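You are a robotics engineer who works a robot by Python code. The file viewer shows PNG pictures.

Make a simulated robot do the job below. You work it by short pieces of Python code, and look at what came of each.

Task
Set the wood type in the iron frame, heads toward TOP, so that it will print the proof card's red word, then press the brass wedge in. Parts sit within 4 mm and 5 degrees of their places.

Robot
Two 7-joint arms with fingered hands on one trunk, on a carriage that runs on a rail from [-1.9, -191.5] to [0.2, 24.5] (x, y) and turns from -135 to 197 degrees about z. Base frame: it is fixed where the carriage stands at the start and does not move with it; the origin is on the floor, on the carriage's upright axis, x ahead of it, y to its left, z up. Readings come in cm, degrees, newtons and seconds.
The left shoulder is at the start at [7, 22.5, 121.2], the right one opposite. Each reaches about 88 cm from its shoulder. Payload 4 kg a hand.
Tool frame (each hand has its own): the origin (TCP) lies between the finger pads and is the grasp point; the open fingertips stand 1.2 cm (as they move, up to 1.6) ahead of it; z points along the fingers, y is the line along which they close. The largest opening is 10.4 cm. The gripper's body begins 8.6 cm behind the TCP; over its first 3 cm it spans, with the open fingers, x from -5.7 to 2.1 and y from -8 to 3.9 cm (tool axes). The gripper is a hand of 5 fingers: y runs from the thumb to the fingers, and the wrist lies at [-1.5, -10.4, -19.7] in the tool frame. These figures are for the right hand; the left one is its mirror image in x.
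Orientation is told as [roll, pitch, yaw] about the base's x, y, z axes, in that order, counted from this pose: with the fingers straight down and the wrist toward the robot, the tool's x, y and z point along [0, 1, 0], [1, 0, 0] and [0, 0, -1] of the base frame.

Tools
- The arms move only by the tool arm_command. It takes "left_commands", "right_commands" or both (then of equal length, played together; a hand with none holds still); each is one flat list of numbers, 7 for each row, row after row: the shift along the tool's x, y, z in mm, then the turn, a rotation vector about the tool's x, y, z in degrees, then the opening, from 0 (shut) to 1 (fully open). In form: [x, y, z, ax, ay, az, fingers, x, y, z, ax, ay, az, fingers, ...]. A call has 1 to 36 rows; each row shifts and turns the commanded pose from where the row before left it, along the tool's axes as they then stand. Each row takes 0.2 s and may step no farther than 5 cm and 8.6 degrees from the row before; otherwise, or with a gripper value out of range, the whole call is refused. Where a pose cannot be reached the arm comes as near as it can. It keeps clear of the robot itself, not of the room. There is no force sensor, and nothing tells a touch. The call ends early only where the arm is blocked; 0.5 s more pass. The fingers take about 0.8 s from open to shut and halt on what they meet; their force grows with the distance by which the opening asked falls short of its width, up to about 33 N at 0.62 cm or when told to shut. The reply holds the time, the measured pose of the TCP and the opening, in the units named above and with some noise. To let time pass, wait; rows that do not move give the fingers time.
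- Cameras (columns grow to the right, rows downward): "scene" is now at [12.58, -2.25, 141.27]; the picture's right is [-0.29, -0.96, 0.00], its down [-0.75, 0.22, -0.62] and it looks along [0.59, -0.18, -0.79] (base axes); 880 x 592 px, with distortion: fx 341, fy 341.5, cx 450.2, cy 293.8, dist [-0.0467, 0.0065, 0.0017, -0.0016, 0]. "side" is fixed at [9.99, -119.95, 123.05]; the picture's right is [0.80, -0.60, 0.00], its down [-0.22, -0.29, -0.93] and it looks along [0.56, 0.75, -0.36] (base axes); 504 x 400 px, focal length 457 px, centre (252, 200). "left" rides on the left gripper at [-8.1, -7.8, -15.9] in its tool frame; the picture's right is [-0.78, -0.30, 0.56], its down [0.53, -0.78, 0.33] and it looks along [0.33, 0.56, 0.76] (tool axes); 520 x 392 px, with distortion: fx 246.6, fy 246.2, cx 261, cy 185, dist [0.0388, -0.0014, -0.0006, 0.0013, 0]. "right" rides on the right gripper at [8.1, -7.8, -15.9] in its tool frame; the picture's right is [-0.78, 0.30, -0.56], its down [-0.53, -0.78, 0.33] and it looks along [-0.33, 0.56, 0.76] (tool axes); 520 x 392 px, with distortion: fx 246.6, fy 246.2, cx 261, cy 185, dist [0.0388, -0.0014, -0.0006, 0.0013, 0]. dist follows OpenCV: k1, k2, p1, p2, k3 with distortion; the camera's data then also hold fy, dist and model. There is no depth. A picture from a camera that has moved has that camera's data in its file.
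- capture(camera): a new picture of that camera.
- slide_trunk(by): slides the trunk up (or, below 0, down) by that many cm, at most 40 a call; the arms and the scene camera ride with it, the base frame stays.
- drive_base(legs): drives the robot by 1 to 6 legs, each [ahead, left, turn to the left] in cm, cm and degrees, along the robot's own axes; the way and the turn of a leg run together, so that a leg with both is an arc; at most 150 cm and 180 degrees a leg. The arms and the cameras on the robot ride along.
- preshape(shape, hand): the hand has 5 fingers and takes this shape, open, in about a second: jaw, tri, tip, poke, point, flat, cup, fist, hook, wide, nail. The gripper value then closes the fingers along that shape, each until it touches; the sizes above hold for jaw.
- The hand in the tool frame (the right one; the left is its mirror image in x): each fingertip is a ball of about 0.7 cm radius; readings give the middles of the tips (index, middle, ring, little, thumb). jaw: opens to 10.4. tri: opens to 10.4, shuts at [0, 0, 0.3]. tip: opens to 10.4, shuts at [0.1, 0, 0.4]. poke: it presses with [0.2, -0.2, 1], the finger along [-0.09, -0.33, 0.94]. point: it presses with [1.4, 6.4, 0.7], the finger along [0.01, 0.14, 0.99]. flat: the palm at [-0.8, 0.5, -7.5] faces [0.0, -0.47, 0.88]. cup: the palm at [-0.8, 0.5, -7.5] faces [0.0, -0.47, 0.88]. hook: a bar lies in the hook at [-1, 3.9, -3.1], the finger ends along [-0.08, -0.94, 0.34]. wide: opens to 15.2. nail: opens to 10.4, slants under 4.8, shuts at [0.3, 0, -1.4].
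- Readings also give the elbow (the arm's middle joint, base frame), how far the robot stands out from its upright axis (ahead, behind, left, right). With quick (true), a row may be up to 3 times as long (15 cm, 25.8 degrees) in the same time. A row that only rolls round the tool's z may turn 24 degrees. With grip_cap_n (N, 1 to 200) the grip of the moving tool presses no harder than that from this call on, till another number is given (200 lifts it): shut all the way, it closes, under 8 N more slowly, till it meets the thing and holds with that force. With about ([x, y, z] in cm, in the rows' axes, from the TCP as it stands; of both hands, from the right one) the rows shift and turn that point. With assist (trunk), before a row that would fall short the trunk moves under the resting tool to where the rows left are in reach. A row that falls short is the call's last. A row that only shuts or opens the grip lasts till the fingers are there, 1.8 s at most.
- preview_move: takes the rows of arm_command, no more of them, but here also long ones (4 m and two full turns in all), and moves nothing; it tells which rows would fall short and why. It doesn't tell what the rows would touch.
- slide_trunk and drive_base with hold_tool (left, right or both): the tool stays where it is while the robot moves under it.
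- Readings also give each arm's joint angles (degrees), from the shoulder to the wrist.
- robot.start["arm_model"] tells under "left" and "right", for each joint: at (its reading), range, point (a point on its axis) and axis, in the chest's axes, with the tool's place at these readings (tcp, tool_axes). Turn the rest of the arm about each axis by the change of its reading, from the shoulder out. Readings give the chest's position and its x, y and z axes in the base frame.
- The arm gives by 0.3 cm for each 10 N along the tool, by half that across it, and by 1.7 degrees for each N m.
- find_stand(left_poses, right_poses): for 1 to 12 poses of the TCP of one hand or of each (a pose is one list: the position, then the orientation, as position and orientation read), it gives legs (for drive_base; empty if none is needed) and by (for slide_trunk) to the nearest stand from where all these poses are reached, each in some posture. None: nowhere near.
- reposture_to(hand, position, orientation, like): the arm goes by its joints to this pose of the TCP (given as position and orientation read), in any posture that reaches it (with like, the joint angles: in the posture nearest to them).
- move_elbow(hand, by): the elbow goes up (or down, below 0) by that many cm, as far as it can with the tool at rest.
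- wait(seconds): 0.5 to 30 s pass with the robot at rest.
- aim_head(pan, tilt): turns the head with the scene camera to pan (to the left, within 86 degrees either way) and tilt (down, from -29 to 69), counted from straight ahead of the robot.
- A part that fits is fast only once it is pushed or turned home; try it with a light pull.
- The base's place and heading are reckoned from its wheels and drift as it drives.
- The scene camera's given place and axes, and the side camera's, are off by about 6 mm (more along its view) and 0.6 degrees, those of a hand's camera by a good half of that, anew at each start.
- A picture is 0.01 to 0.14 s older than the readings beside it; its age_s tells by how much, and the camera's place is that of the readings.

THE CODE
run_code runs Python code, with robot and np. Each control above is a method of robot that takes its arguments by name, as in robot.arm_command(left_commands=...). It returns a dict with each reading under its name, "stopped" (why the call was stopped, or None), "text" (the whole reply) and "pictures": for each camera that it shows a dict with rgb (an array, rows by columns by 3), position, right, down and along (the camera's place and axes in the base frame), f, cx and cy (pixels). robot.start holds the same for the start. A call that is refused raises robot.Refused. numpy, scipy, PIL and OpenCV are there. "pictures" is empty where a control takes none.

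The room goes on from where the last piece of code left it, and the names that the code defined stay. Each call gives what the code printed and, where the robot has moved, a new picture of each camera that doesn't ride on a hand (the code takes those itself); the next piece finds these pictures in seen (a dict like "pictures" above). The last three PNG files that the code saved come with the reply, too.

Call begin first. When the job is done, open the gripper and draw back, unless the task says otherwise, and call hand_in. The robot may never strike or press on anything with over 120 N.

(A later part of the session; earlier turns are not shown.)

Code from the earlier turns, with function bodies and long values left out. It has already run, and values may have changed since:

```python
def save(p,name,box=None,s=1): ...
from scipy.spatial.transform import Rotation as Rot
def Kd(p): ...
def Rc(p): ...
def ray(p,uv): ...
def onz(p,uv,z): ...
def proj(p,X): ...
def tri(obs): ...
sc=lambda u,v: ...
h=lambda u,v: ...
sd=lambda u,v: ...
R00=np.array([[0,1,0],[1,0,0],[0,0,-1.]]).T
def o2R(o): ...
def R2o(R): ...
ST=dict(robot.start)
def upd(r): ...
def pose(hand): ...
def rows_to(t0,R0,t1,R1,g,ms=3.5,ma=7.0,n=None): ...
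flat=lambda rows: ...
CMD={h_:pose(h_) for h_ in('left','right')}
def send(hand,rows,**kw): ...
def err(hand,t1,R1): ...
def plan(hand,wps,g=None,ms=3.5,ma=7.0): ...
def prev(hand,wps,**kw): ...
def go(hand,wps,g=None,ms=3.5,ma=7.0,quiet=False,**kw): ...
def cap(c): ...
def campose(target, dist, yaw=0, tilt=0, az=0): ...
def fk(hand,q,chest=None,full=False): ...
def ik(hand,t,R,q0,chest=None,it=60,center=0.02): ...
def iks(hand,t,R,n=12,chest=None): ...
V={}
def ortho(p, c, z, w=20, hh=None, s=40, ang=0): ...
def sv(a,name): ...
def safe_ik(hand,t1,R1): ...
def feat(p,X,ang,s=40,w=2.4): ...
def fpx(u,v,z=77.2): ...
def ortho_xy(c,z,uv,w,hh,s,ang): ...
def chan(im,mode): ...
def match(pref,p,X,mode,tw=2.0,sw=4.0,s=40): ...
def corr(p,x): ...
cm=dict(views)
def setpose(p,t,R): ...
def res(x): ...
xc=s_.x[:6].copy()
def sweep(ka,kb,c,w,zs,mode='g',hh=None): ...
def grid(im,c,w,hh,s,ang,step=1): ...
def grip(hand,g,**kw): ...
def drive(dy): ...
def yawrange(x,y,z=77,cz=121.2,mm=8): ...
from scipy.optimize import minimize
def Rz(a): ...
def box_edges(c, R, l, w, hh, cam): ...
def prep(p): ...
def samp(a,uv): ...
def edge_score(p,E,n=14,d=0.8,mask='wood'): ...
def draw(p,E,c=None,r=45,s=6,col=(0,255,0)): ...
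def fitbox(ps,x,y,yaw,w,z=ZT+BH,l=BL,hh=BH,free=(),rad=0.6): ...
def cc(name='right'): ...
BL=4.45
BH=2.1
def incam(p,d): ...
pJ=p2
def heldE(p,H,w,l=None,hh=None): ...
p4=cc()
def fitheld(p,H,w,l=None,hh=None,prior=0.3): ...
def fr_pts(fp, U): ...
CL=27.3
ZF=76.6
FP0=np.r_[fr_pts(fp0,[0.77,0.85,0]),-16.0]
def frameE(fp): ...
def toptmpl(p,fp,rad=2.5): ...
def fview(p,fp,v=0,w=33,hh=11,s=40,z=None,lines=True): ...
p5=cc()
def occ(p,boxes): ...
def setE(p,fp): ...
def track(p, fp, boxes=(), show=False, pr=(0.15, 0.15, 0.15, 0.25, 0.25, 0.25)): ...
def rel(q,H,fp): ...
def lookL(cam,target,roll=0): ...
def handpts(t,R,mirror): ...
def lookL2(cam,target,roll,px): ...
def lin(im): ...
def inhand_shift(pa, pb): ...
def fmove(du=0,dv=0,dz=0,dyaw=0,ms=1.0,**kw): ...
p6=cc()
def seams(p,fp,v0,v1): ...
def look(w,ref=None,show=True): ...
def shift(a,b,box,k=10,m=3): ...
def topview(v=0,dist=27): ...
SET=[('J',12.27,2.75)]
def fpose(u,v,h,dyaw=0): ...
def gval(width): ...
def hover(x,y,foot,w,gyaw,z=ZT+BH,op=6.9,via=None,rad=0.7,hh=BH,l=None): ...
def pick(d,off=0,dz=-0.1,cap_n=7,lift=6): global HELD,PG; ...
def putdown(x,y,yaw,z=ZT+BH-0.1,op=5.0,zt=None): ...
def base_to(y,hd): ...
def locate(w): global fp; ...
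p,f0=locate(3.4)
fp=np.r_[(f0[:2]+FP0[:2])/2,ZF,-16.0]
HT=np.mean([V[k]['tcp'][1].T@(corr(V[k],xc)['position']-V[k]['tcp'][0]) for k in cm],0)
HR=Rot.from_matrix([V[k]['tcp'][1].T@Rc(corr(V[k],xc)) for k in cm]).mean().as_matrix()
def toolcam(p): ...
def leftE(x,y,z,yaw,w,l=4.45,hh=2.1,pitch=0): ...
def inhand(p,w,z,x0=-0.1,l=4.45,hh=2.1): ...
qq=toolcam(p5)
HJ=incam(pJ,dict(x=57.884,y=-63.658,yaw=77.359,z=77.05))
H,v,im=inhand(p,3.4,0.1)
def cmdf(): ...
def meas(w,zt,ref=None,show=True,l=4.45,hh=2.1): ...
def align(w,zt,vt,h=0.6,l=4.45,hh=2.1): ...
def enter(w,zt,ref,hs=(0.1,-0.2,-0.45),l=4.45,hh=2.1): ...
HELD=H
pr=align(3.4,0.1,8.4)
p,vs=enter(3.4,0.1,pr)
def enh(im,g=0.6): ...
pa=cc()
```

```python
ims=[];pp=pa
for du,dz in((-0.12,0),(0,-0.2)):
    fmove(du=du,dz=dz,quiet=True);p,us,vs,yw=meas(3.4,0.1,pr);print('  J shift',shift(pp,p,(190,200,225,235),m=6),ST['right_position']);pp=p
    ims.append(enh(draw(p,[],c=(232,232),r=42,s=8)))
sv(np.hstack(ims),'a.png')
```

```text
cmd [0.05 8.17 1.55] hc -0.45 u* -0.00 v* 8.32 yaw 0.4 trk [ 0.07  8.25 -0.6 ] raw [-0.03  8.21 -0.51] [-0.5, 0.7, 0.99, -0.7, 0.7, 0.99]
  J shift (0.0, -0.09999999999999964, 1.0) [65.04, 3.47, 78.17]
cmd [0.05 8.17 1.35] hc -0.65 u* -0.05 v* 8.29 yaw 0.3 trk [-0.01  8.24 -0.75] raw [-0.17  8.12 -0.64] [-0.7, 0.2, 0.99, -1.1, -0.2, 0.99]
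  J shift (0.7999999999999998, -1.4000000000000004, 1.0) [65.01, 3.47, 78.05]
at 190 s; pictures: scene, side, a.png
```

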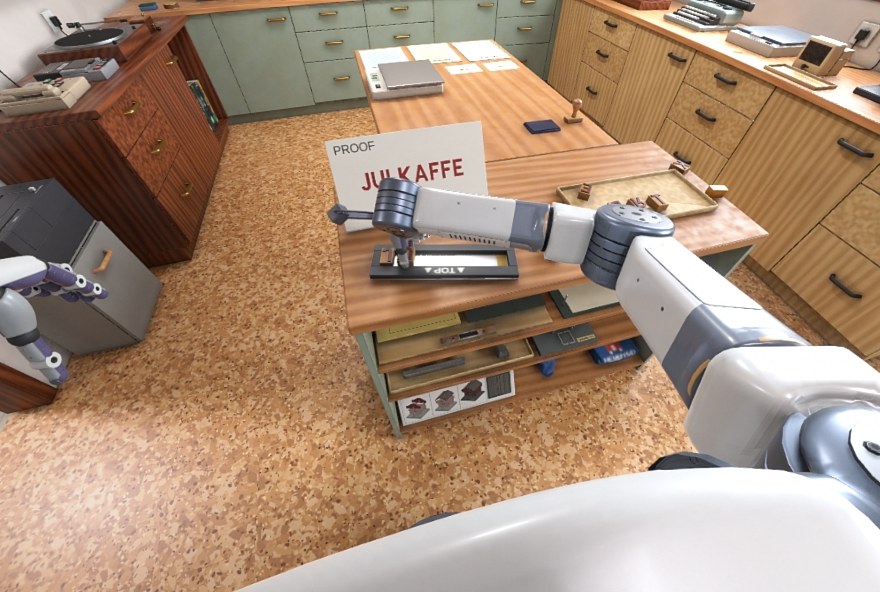

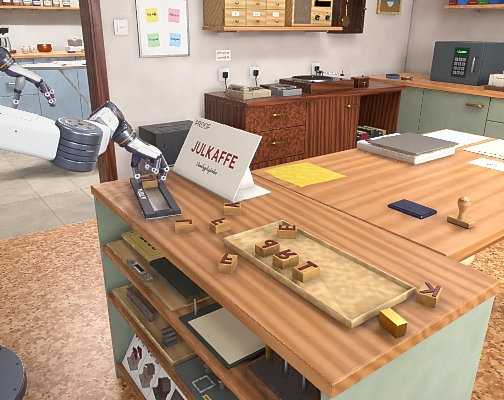

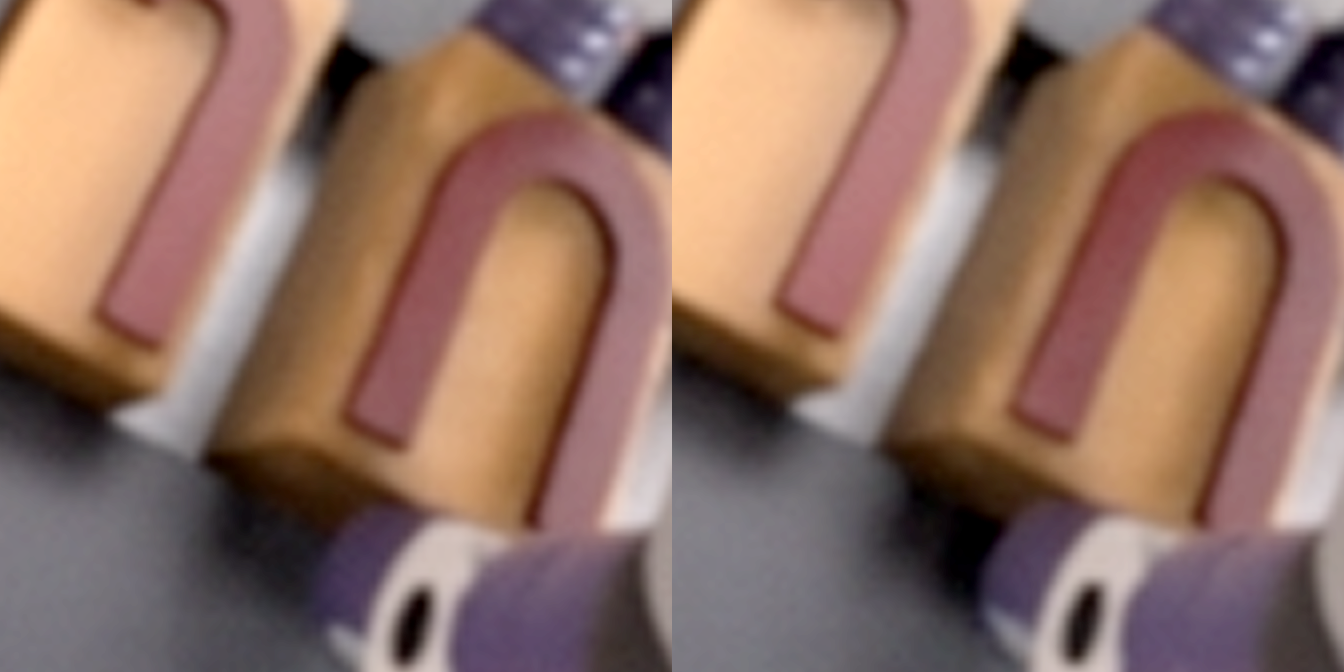

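```python
def slide(w,zt,ref,steps,l=4.45,hh=2.1):
    ims=[];pp=cc()
    for dv in steps:
        fmove(dv=dv,ms=0.35,quiet=True);p,us,vs,yw=meas(w,zt,ref,l=l,hh=hh);print('  dv',dv,'nb shift',shift(pp,p,(190,195,222,230),m=14));pp=p
        ims.append(enh(draw(p,[],c=(232,228),r=45,s=4.5)))
    sv(np.hstack(ims[-3:]),'slide.png');return p
p=slide(3.4,0.1,pr,(0.7,0.2,0.15,0.15))
```

```text
cmd [0.05 8.87 1.35] hc -0.65 u* -0.13 v* 9.04 yaw 0.4 trk [-0.09  9.01 -0.72] raw [ 0.01  8.82 -0.56] [-0.3, 0.2, 0.99, -0.3, -0.2, 0.99]
  dv 0.7 nb shift (8.2, 4.199999999999999, 0.81)
cmd [0.05 9.07 1.35] hc -0.65 u* -0.12 v* 9.20 yaw 0.3 trk [-0.07  9.16 -0.74] raw [-0.04  9.   -0.65] [-0.3, 0.2, 0.99, -0.3, 0.0, 0.99]
  dv 0.2 nb shift (1.9000000000000004, 1.1999999999999993, 1.0)
cmd [0.05 9.22 1.35] hc -0.65 u* -0.04 v* 9.40 yaw 0.3 trk [-0.02  9.37 -0.71] raw [ 0.01  9.25 -0.62] [-0.3, 0.4, 0.99, -0.2, -0.1, 0.99]
  dv 0.15 nb shift (1.1999999999999993, 2.0, 1.0)
cmd [0.05 9.37 1.35] hc -0.65 u* -0.04 v* 9.51 yaw 0.3 trk [-0.01  9.49 -0.71] raw [ 0.01  9.4  -0.63] [0.1, 0.5, 0.99, 0.0, 0.8, 0.99]
  dv 0.15 nb shift (0.6999999999999993, 0.5999999999999996, 0.99)
at 192 s; pictures: scene, side, slide.png
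```

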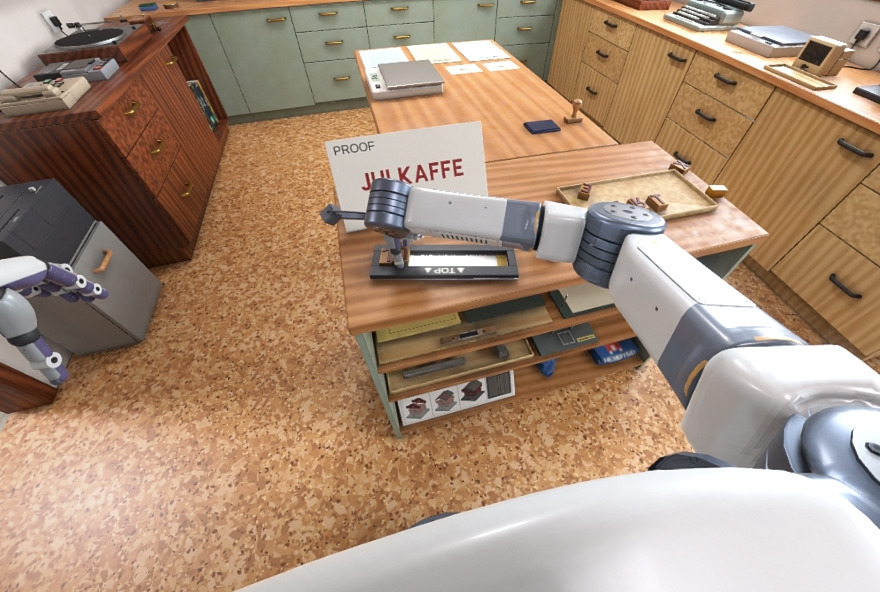

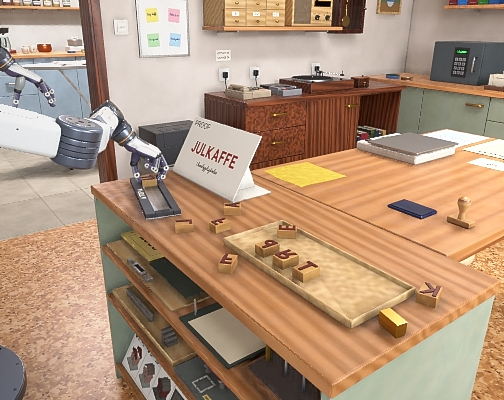

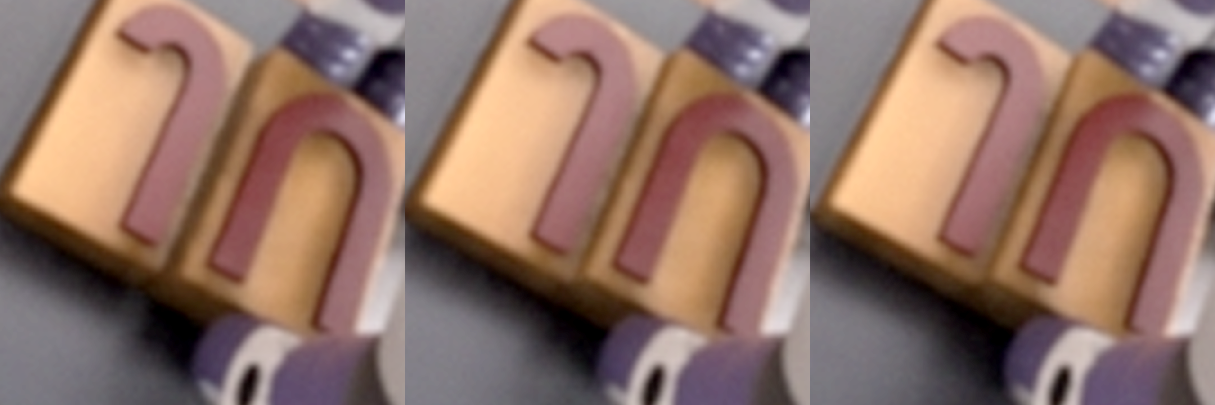

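```python
def release(name,w,zt,ref,htcp=1.05,back=0.1,op=5.7,l=4.45,hh=2.1,view=4):
    fmove(dv=-back,dz=htcp-cmdf()[2],ms=0.2,quiet=True);p,us,vs,yw=meas(w,zt,ref,l=l,hh=hh)
    grip('right',gval(op));pa=cc()
    fmove(dz=2.5,ms=0.8,quiet=True);pb=cc();fmove(dz=5,ms=2.5,quiet=True)
    v0=CL/2-sum(s[2] for s in SET);SET.append((name,v0-w/2,w))
    pc=topview(view);q=track(pc,fp)
    sv(np.hstack([enh(draw(x,[],c=(232,228),r=50,s=4.5)) for x in(p,pa,pb)]),'rel.png')
    sv(fview(q,fp,z=77.5),'top.png');return q
SET=[('J',12.3,2.7)]
q=release('U',3.4,0.1,pr)
```

```text
cmd [0.05 9.27 1.05] hc -0.95 u* 0.11 v* 9.32 yaw 0.3 trk [ 0.02  9.41 -0.76] raw [ 0.12  9.25 -0.67] [0.0, 0.4, 0.99, 0.1, 0.3, 0.99]
at 198 s; pictures: scene, side, rel.png, top.png
```

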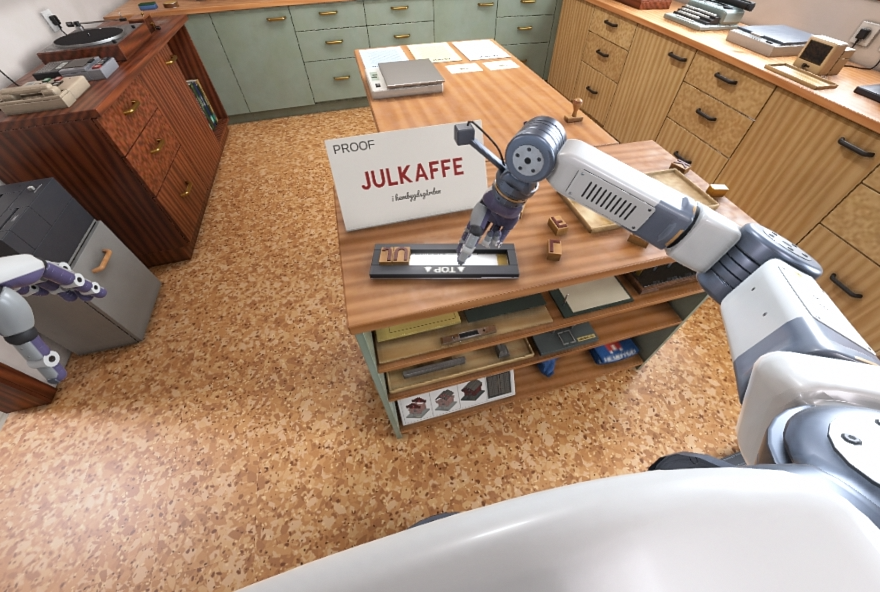

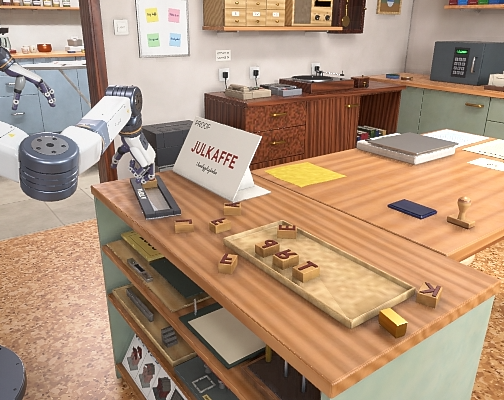

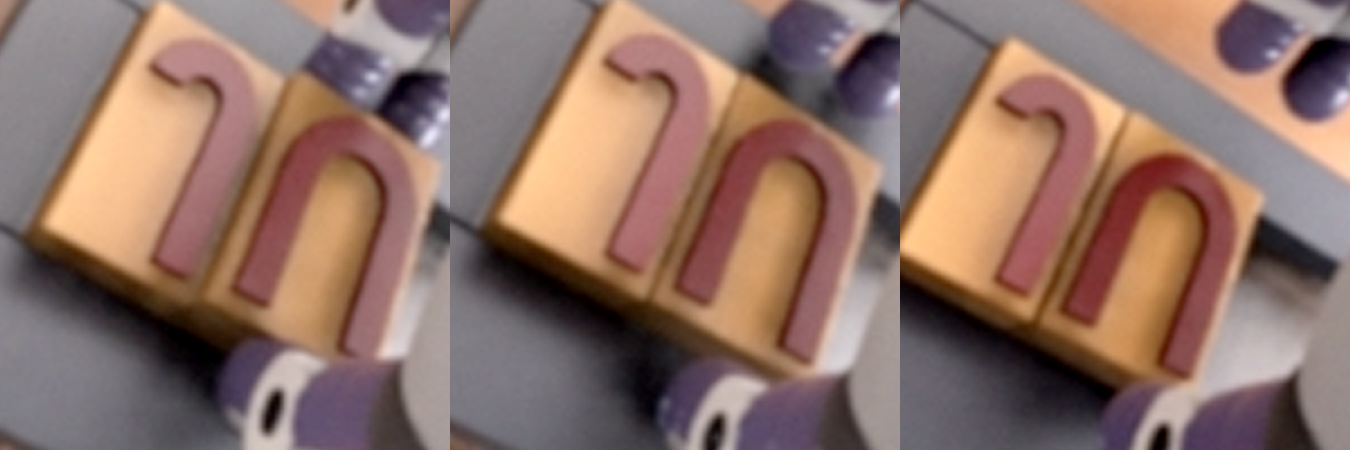

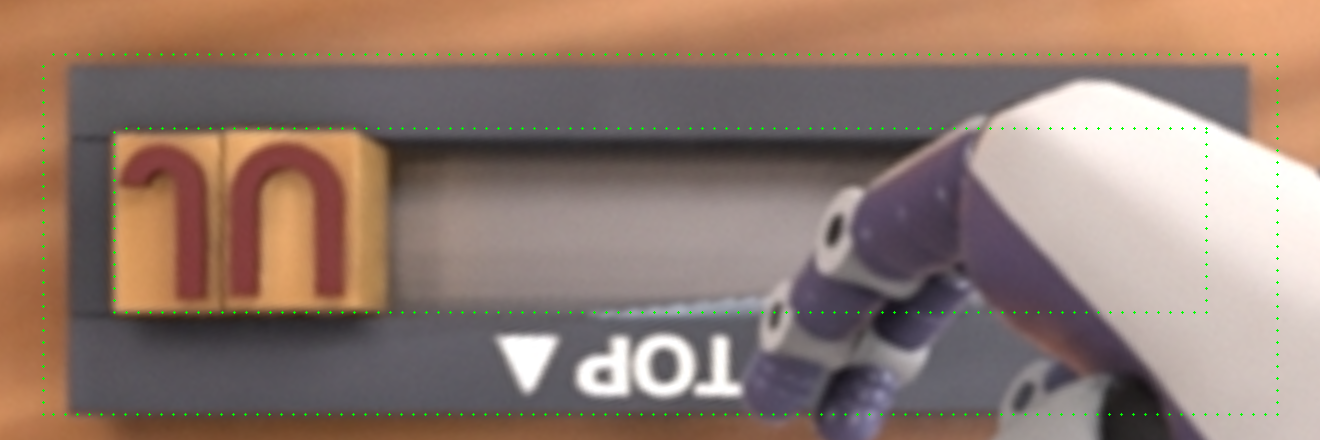

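```python
def over(w,zt,vt,l=4.45,hh=2.1):
    global HELD
    t,R=CMD['right']
    go('right',[fpose(0,max(vt-2.5,-11.5),max(7,t[2]-ZF)),fpose(0,max(vt-2.5,-11.5),4.0)],ms=2.5,ma=6,quiet=True);p=cc()
    H,v,im=inhand(p,w,zt,l=l,hh=hh);T_=ST['right_fingertips'];yc=((T_[0][1]+T_[1][1])/2+T_[4][1])/2
    print('in hand',v,'finger centre %.2f'%yc,'grasp shift',inhand_shift(PG,p));sv(im,'inhand.png');HELD=H
    return v,yc
go('right',[([58.7,-28.4,87],[0,0,-25])],quiet=True)
dL=hover(58.7,-28.4,-25,2.7,-25,op=6.4)
gy=pick(dL,dz=-0.05)
v,yc=over(2.7,0.05,6.2)
```

```text
{'x': 58.739, 'y': -28.601, 'yaw': -27.217, 'w': 2.7, 'z': 77.05, 'l': 4.45, 'hh': 2.1} {'x': 58.977, 'y': -28.186, 'yaw': -25.916, 'w': 2.7, 'z': 77.05, 'l': 4.45, 'hh': 2.1} [59.1, 64.9, -65.1, 102.3, 43.2, -73.0, 67.4]
grip 3.81 [[0.81, 2.43, 0.41], [-0.87, 2.27, 0.37], [0.02, -3.2, 0.31]] {'x': 58.573, 'y': -28.42, 'yaw': -28.869, 'w': 2.7, 'z': 77.05, 'l': 4.45, 'hh': 2.1}
incam [-0.11  3.44 18.96] shift [-0.3, -0.1, 0.98, 0.0, 0.7, 0.99] 3.85
in hand [-0.25  0.    0.05 -2.36] finger centre -0.41 grasp shift [-0.3, 0.1, 0.95, -0.1, 0.9, 0.97]
at 211 s; pictures: scene, side, hover.png, pick.png, inhand.png
```

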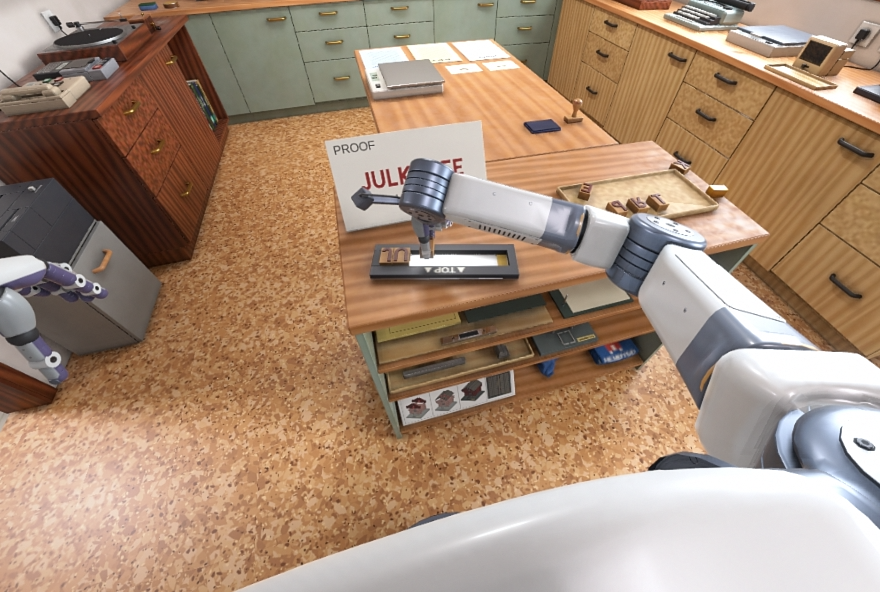

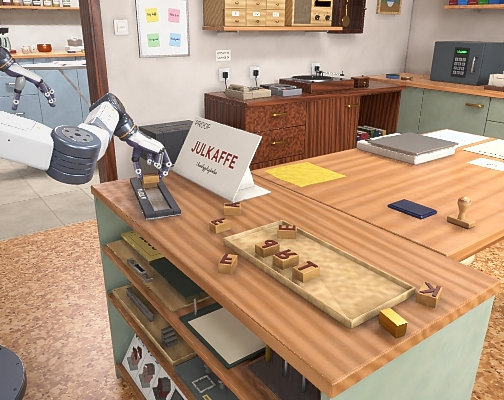

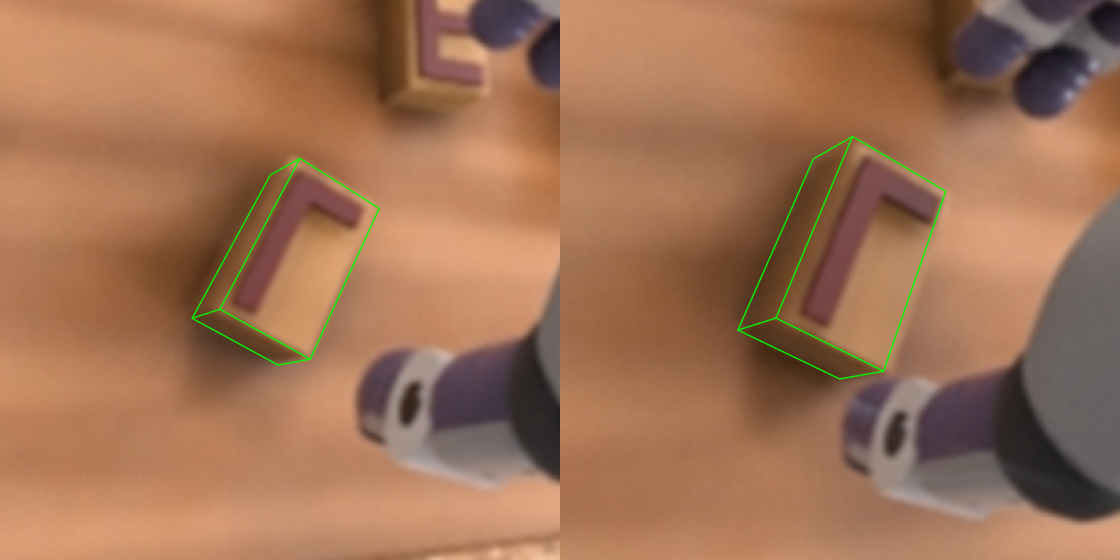

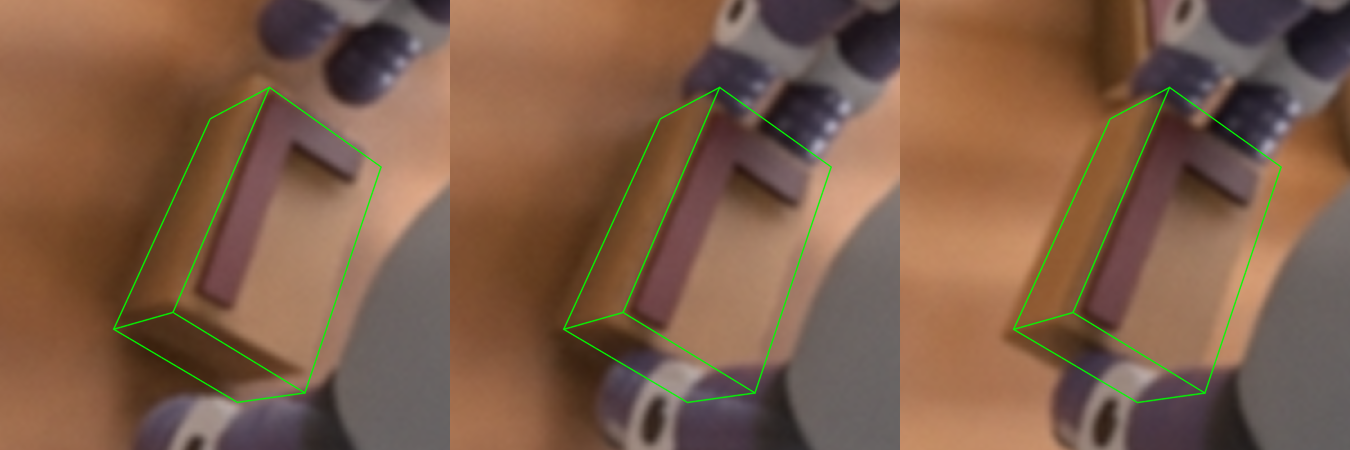

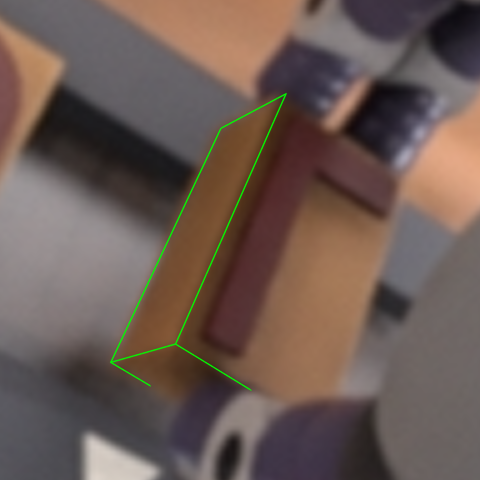

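```python
def yaw_scan(q,c,z,w,l=4.45,show=None):
    sc_=[];angs=np.arange(-5,5.01,0.25)
    for a in angs:
        im=np.log(ortho(q,c,z,w+2.2,3.0,40,a).astype('f4')+15)[:,:int((w*0.5+1.1+0.6)*40)]
        pr_=im.mean(0);g=np.linalg.norm(pr_[3:]-pr_[:-3],axis=1);sc_.append(np.sum(g**2))
    return angs[int(np.argmax(sc_))]
p=cc()
ims=[]
for nm,pp,w,c,z in(('J',p5,2.7,[0,0.25],0.2),('U',pr,3.4,[0,0.1],0.1),('L',p,2.7,[-0.25,0.0],0.05)):
    q=toolcam(pp);print(nm,yaw_scan(q,c,z,w))
    im=enh(ortho(q,[0,0],z,6,7,70,0)).copy()
    for x in range(0,420,35): im[::6,x]=(0,255,0)
    for y in range(0,490,35): im[y,::6]=(0,255,0)
    ims.append(im)
sv(np.hstack(ims),'a.png')
```

```text
J 0.0
U -0.5
L -1.25
at 211 s; pictures: a.png
```

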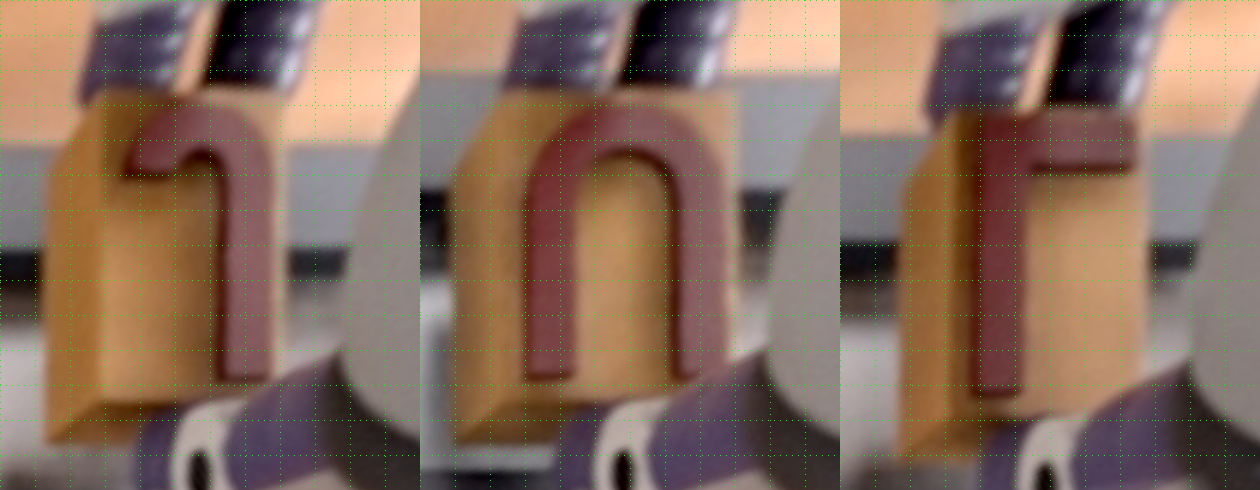

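```python
def setheld(x,y,z,yaw):
    global HELD
    HELD=incam(toolcam(p5),dict(x=x,y=y,z=z,yaw=yaw))
setheld(-0.25,0.05,0.05,-1.2)
pr=align(2.7,0.05,5.4)
p,vs=enter(2.7,0.05,pr,hs=(0.1,-0.2,-0.5))
```

```text
cmd [0.   5.4  2.65] hc 0.60 u* -0.35 v* 5.26 yaw -1.0 trk [-0.3   5.22  0.51] raw [-0.34  5.36  0.61] 
cmd [0.35 5.54 2.65] hc 0.60 u* 0.04 v* 5.50 yaw -0.4 trk [0.14 5.4  0.38] raw [-0.01  5.53  0.55] 
cmd [0.31 5.44 2.65] hc 0.60 u* 0.03 v* 5.52 yaw -0.3 trk [0.13 5.43 0.4 ] raw [-0.02  5.55  0.56] 
cmd [0.31 5.44 2.15] hc 0.10 u* 0.04 v* 5.51 yaw -0.4 trk [ 0.14  5.42 -0.1 ] raw [0.06 5.47 0.16] [-0.1, 0.0, 0.98, -0.1, -0.1, 1.0]
cmd [0.31 5.44 1.85] hc -0.20 u* 0.00 v* 5.43 yaw -0.4 trk [ 0.13  5.31 -0.47] raw [ 0.16  5.23 -0.2 ] [0.0, 0.2, 0.97, 0.1, 0.2, 1.0]
cmd [0.31 5.44 1.55] hc -0.50 u* 0.09 v* 5.39 yaw -0.3 trk [ 0.17  5.31 -0.67] raw [ 0.15  5.35 -0.46] [-0.1, 0.6, 0.97, 0.0, 1.0, 0.99]
at 215 s; pictures: scene, side, enter.png
```

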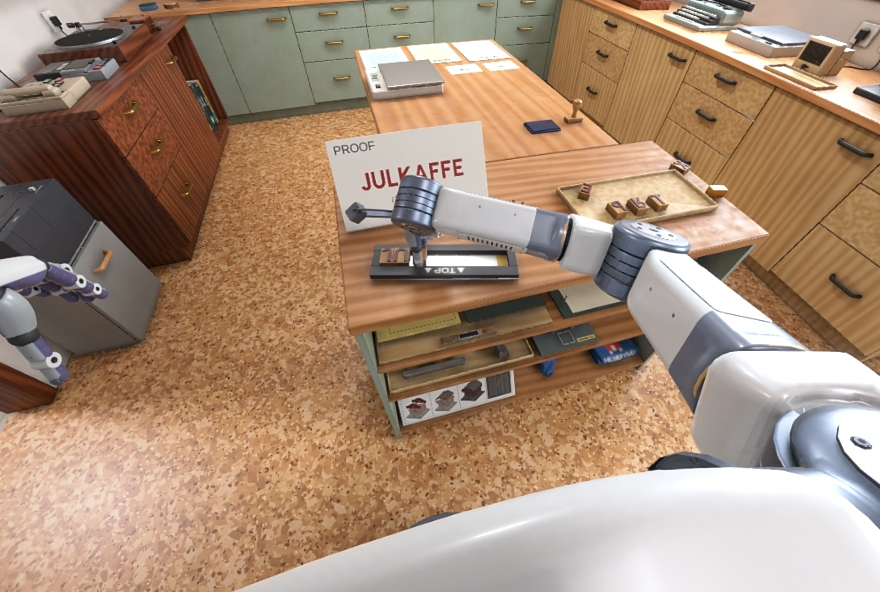

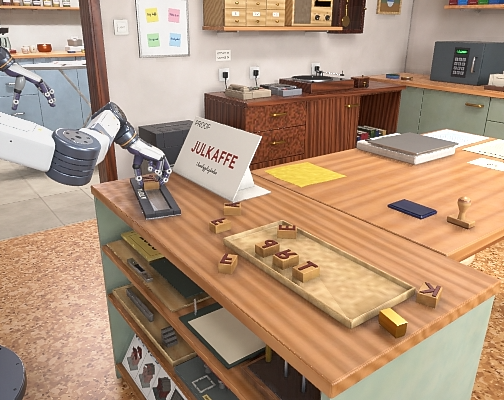

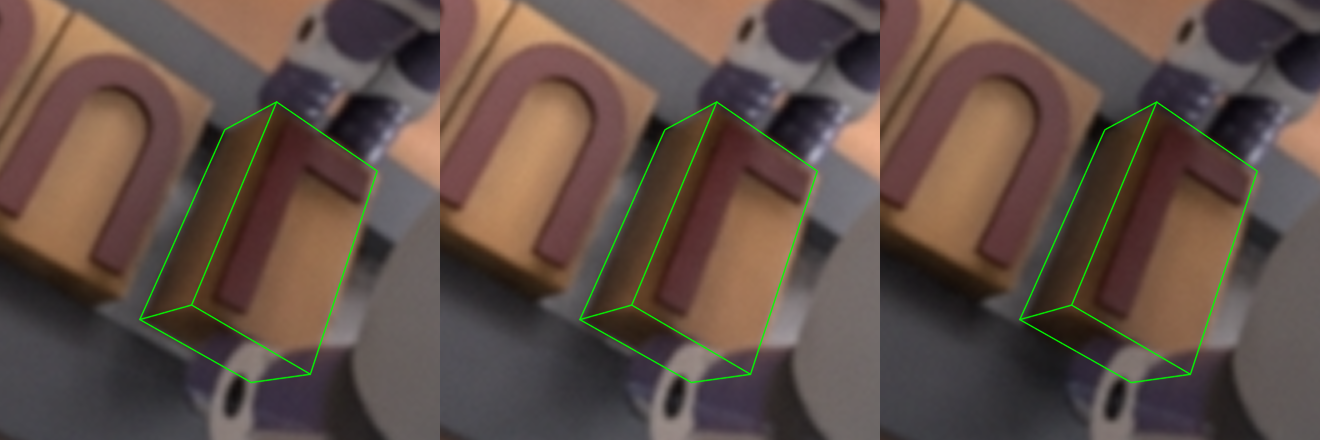

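```python
pp=cc();fmove(du=-0.15,dz=-0.15,quiet=True);p,us,vs,yw=meas(2.7,0.05,pr);print(shift(pp,p,(190,195,222,230),m=6))
p=slide(2.7,0.05,pr,(0.6,0.2,0.15,0.12))
```

```text
cmd [0.16 5.44 1.4 ] hc -0.65 u* -0.06 v* 5.36 yaw -0.2 trk [ 0.03  5.28 -0.84] raw [-0.13  5.35 -0.68] [-0.2, 0.3, 0.95, -0.1, 0.6, 0.99]
(1.7000000000000002, -2.3, 1.0)
cmd [0.16 6.04 1.4 ] hc -0.65 u* -0.08 v* 6.00 yaw -0.1 trk [ 0.01  5.92 -0.83] raw [-0.06  5.97 -0.64] [-0.1, -0.1, 0.95, -0.1, 0.5, 0.99]
  dv 0.6 nb shift (7.399999999999999, 4.399999999999999, 0.99)
cmd [0.16 6.24 1.4 ] hc -0.65 u* -0.04 v* 6.15 yaw -0.1 trk [ 0.03  6.08 -0.8 ] raw [-0.13  6.2  -0.58] [-0.1, 0.1, 0.96, -0.1, 0.5, 0.99]
  dv 0.2 nb shift (1.6999999999999993, 1.3000000000000007, 1.0)
cmd [0.16 6.39 1.4 ] hc -0.65 u* -0.04 v* 6.31 yaw -0.1 trk [ 0.04  6.24 -0.82] raw [-0.05  6.22 -0.6 ] [0.1, 0.4, 0.96, 0.3, 0.6, 1.0]
  dv 0.15 nb shift (1.1999999999999993, 1.0, 0.98)
cmd [0.16 6.51 1.4 ] hc -0.65 u* -0.03 v* 6.35 yaw -0.1 trk [ 0.06  6.27 -0.83] raw [-0.04  6.26 -0.6 ] [0.2, 0.5, 0.95, 0.5, 0.8, 0.99]
  dv 0.12 nb shift (0.1999999999999993, 0.40000000000000036, 1.0)
at 218 s; pictures: scene, side, slide.png
```

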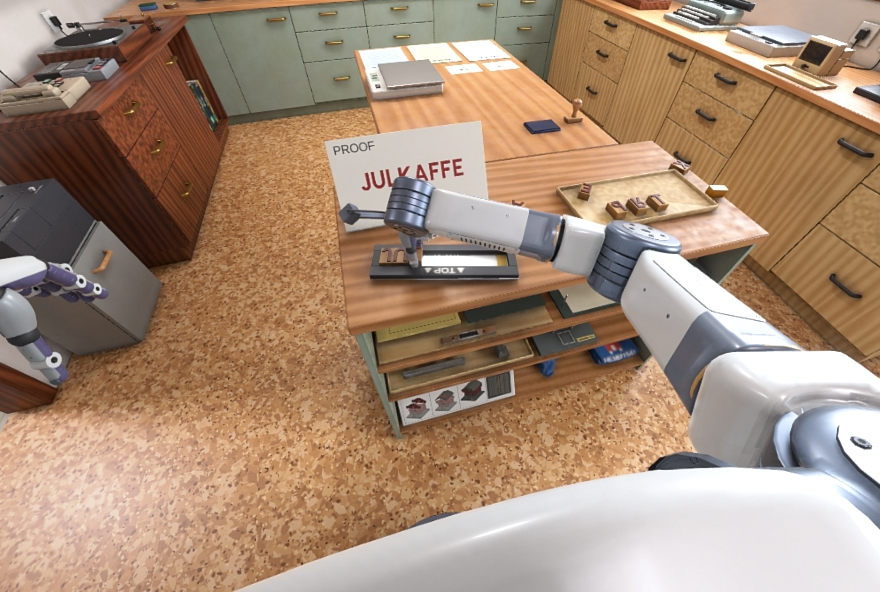

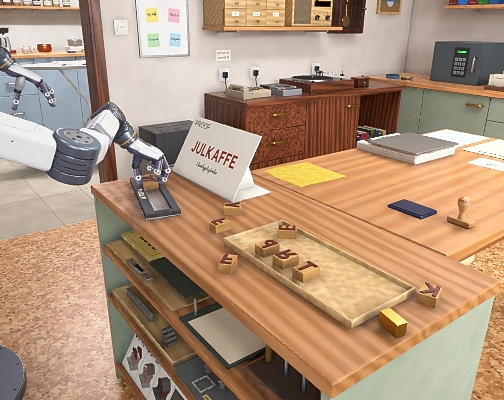

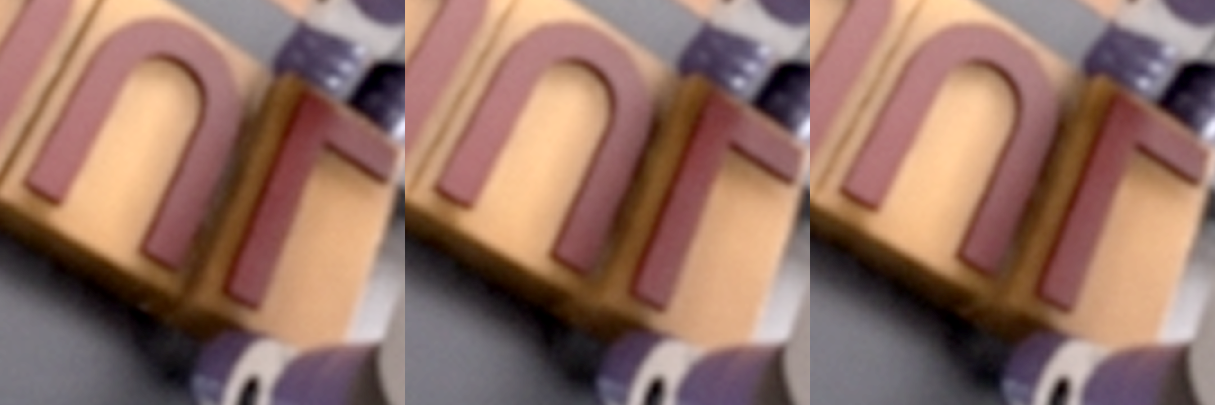

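```python
q=release('L',2.7,0.05,pr,htcp=1.15,back=0.15,view=2)
```

```text
cmd [0.16 6.36 1.15] hc -0.90 u* 0.09 v* 6.27 yaw -0.1 trk [ 0.09  6.27 -0.9 ] raw [-0.07  6.31 -0.62] [0.4, 0.6, 0.94, 0.6, 1.1, 0.99]
at 224 s; pictures: scene, side, rel.png, top.png
```

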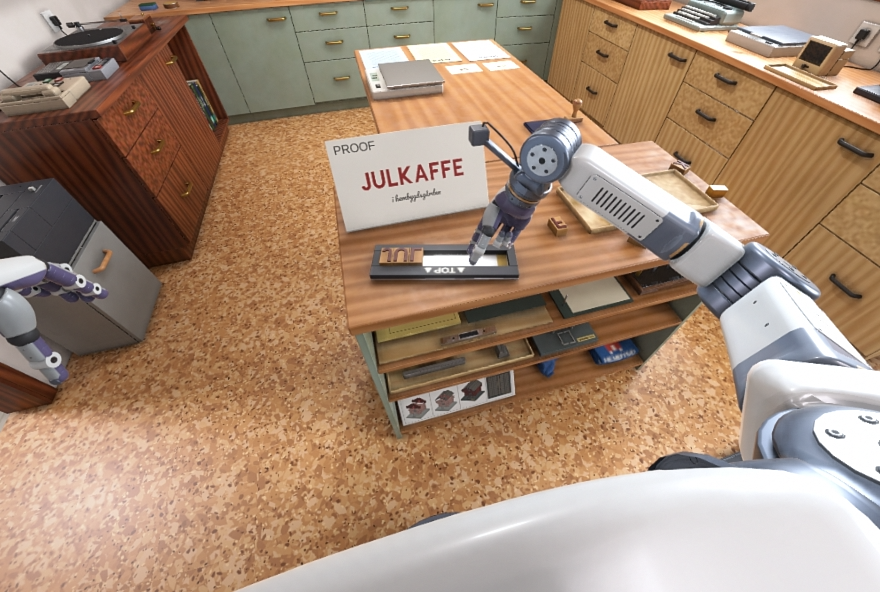

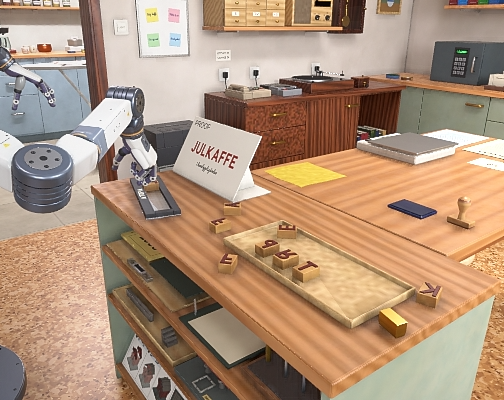

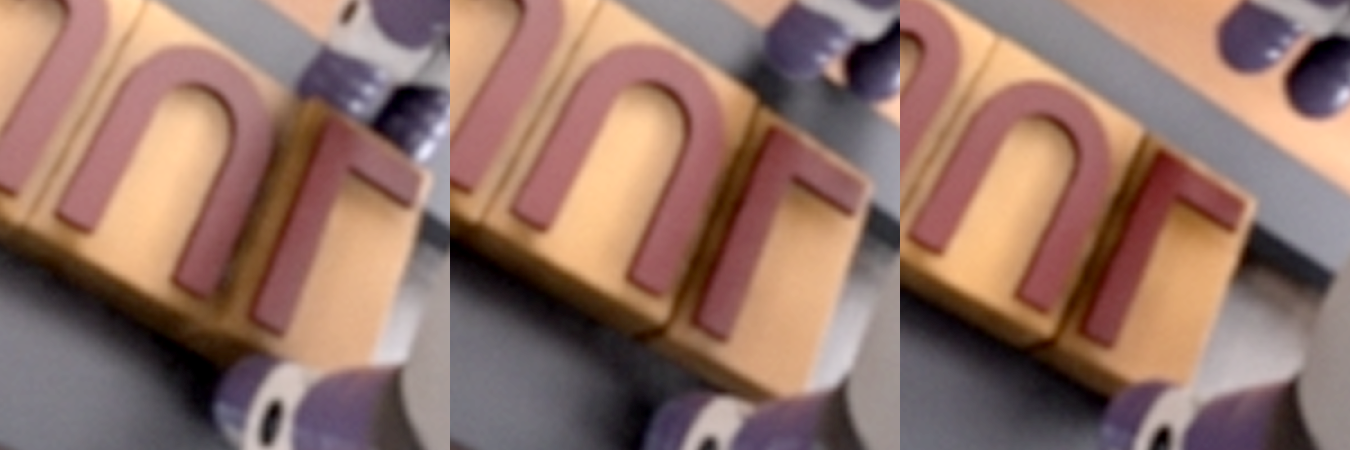

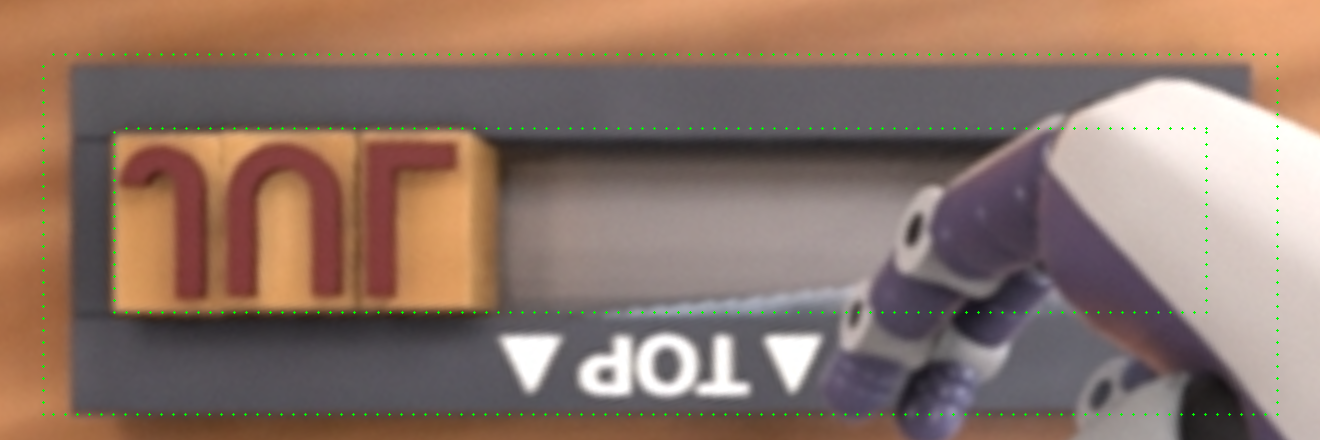

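```python
go('right',[([56,-20,91],[0,0,0])],quiet=True)
base_to(-62,20)
go('right',[([64,-84,86],[0,0,0])],quiet=True);w1=cc()
go('right',[([62,-84,83],[0,-25,0])],quiet=True);w2=cc()
go('right',[([64,-86,82],[0,0,70])],quiet=True);w3=cc()
dW,im=fitbox([w1,w2,w3],66.5,-82.7,77,2.0,z=77.0,l=4.2,hh=2.0,free=('w','l','z','hh'),rad=0.6);print(dW)
sv(np.vstack([np.hstack(im),np.hstack([draw(x,[],c=proj(x,[dW['x'],dW['y'],76])[0],r=36,s=4.5) for x in(w1,w2,w3)])]),'a.png')
dK,im=fitbox([w1,w2],80.1,-82,200,3.4,l=BL,free=('w',),rad=0.8);print(dK);sv(np.hstack(im),'b.png')
```

```text
base [-0.75, -62.76, 20.0] R [62.59, -73.02, 91.19] [-0.3, 0.2, 19.7] L [29.58, -14.82, 96.21]
{'x': 67.601, 'y': -83.21, 'yaw': 75.584, 'w': 2.028, 'z': 76.99, 'l': 4.315, 'hh': 1.942}
{'x': 80.224, 'y': -81.643, 'yaw': 198.407, 'w': 3.373, 'z': 77.05, 'l': 4.45, 'hh': 2.1}
at 237 s; pictures: scene, side, a.png, b.png
```

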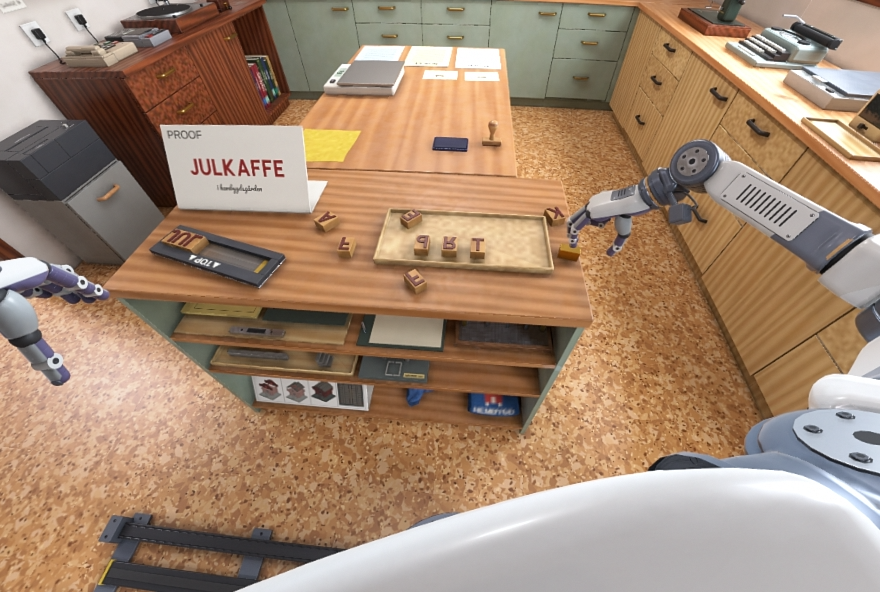

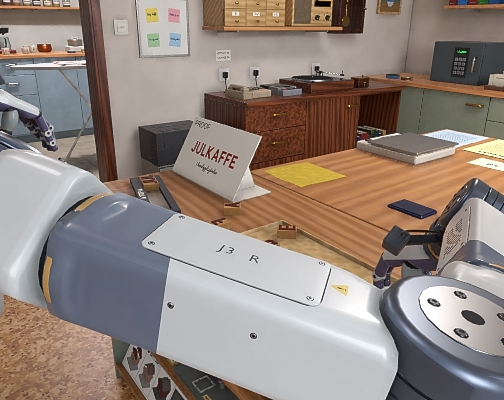

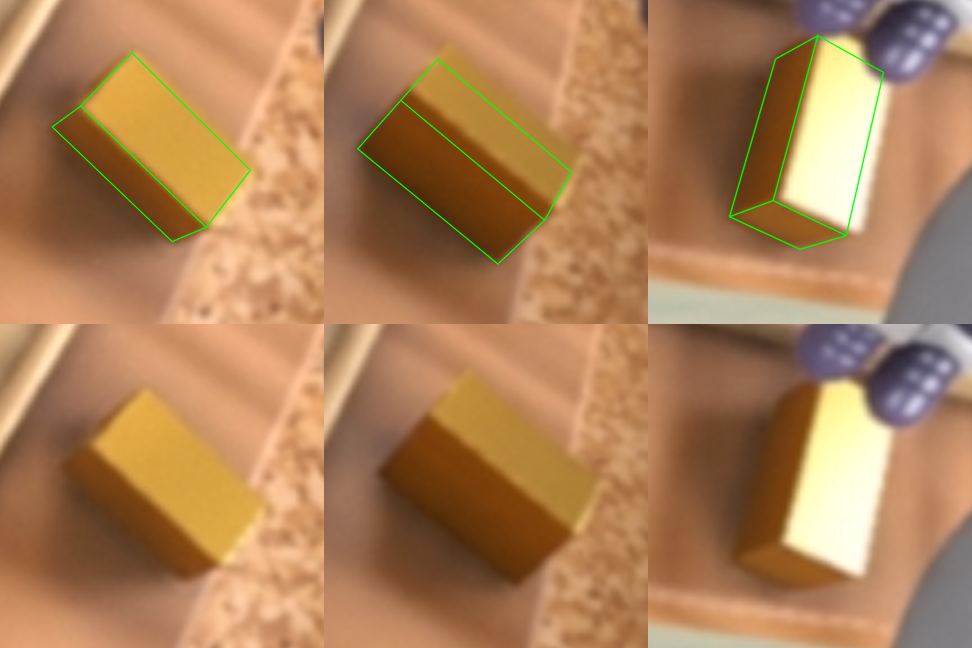

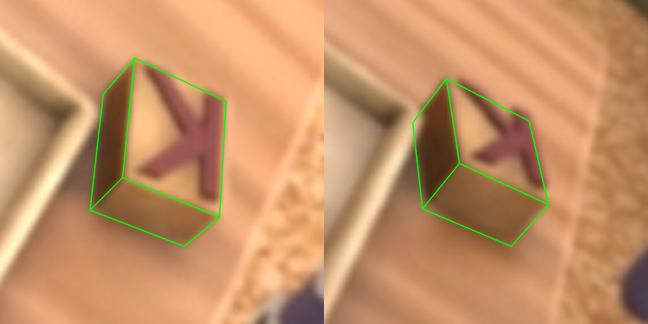

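```python
go('right',[([66,-84,87],[0,0,20])],quiet=True)
dK=hover(80.2,-81.7,198.4,3.4,18.4,op=6.4)
for yaw in(100,120,140,160):
    print(yaw,prev('right',[([58,-68,84],[0,0,60]),([58,-68,84],[0,0,yaw]),([58,-68,77],None)]).split('\n')[0])
```

```text
{'x': 80.318, 'y': -81.64, 'yaw': 199.061, 'w': 3.4, 'z': 77.05, 'l': 4.45, 'hh': 2.1} {'x': 80.375, 'y': -81.714, 'yaw': 199.301, 'w': 3.4, 'z': 77.05, 'l': 4.45, 'hh': 2.1} [59.1, 51.1, -50.3, 64.5, 62.1, -57.9, 7.9]
100 every row is in reach
120 every row is in reach
140 every row is in reach
160 every row is in reach
at 241 s; pictures: scene, side, hover.png
```

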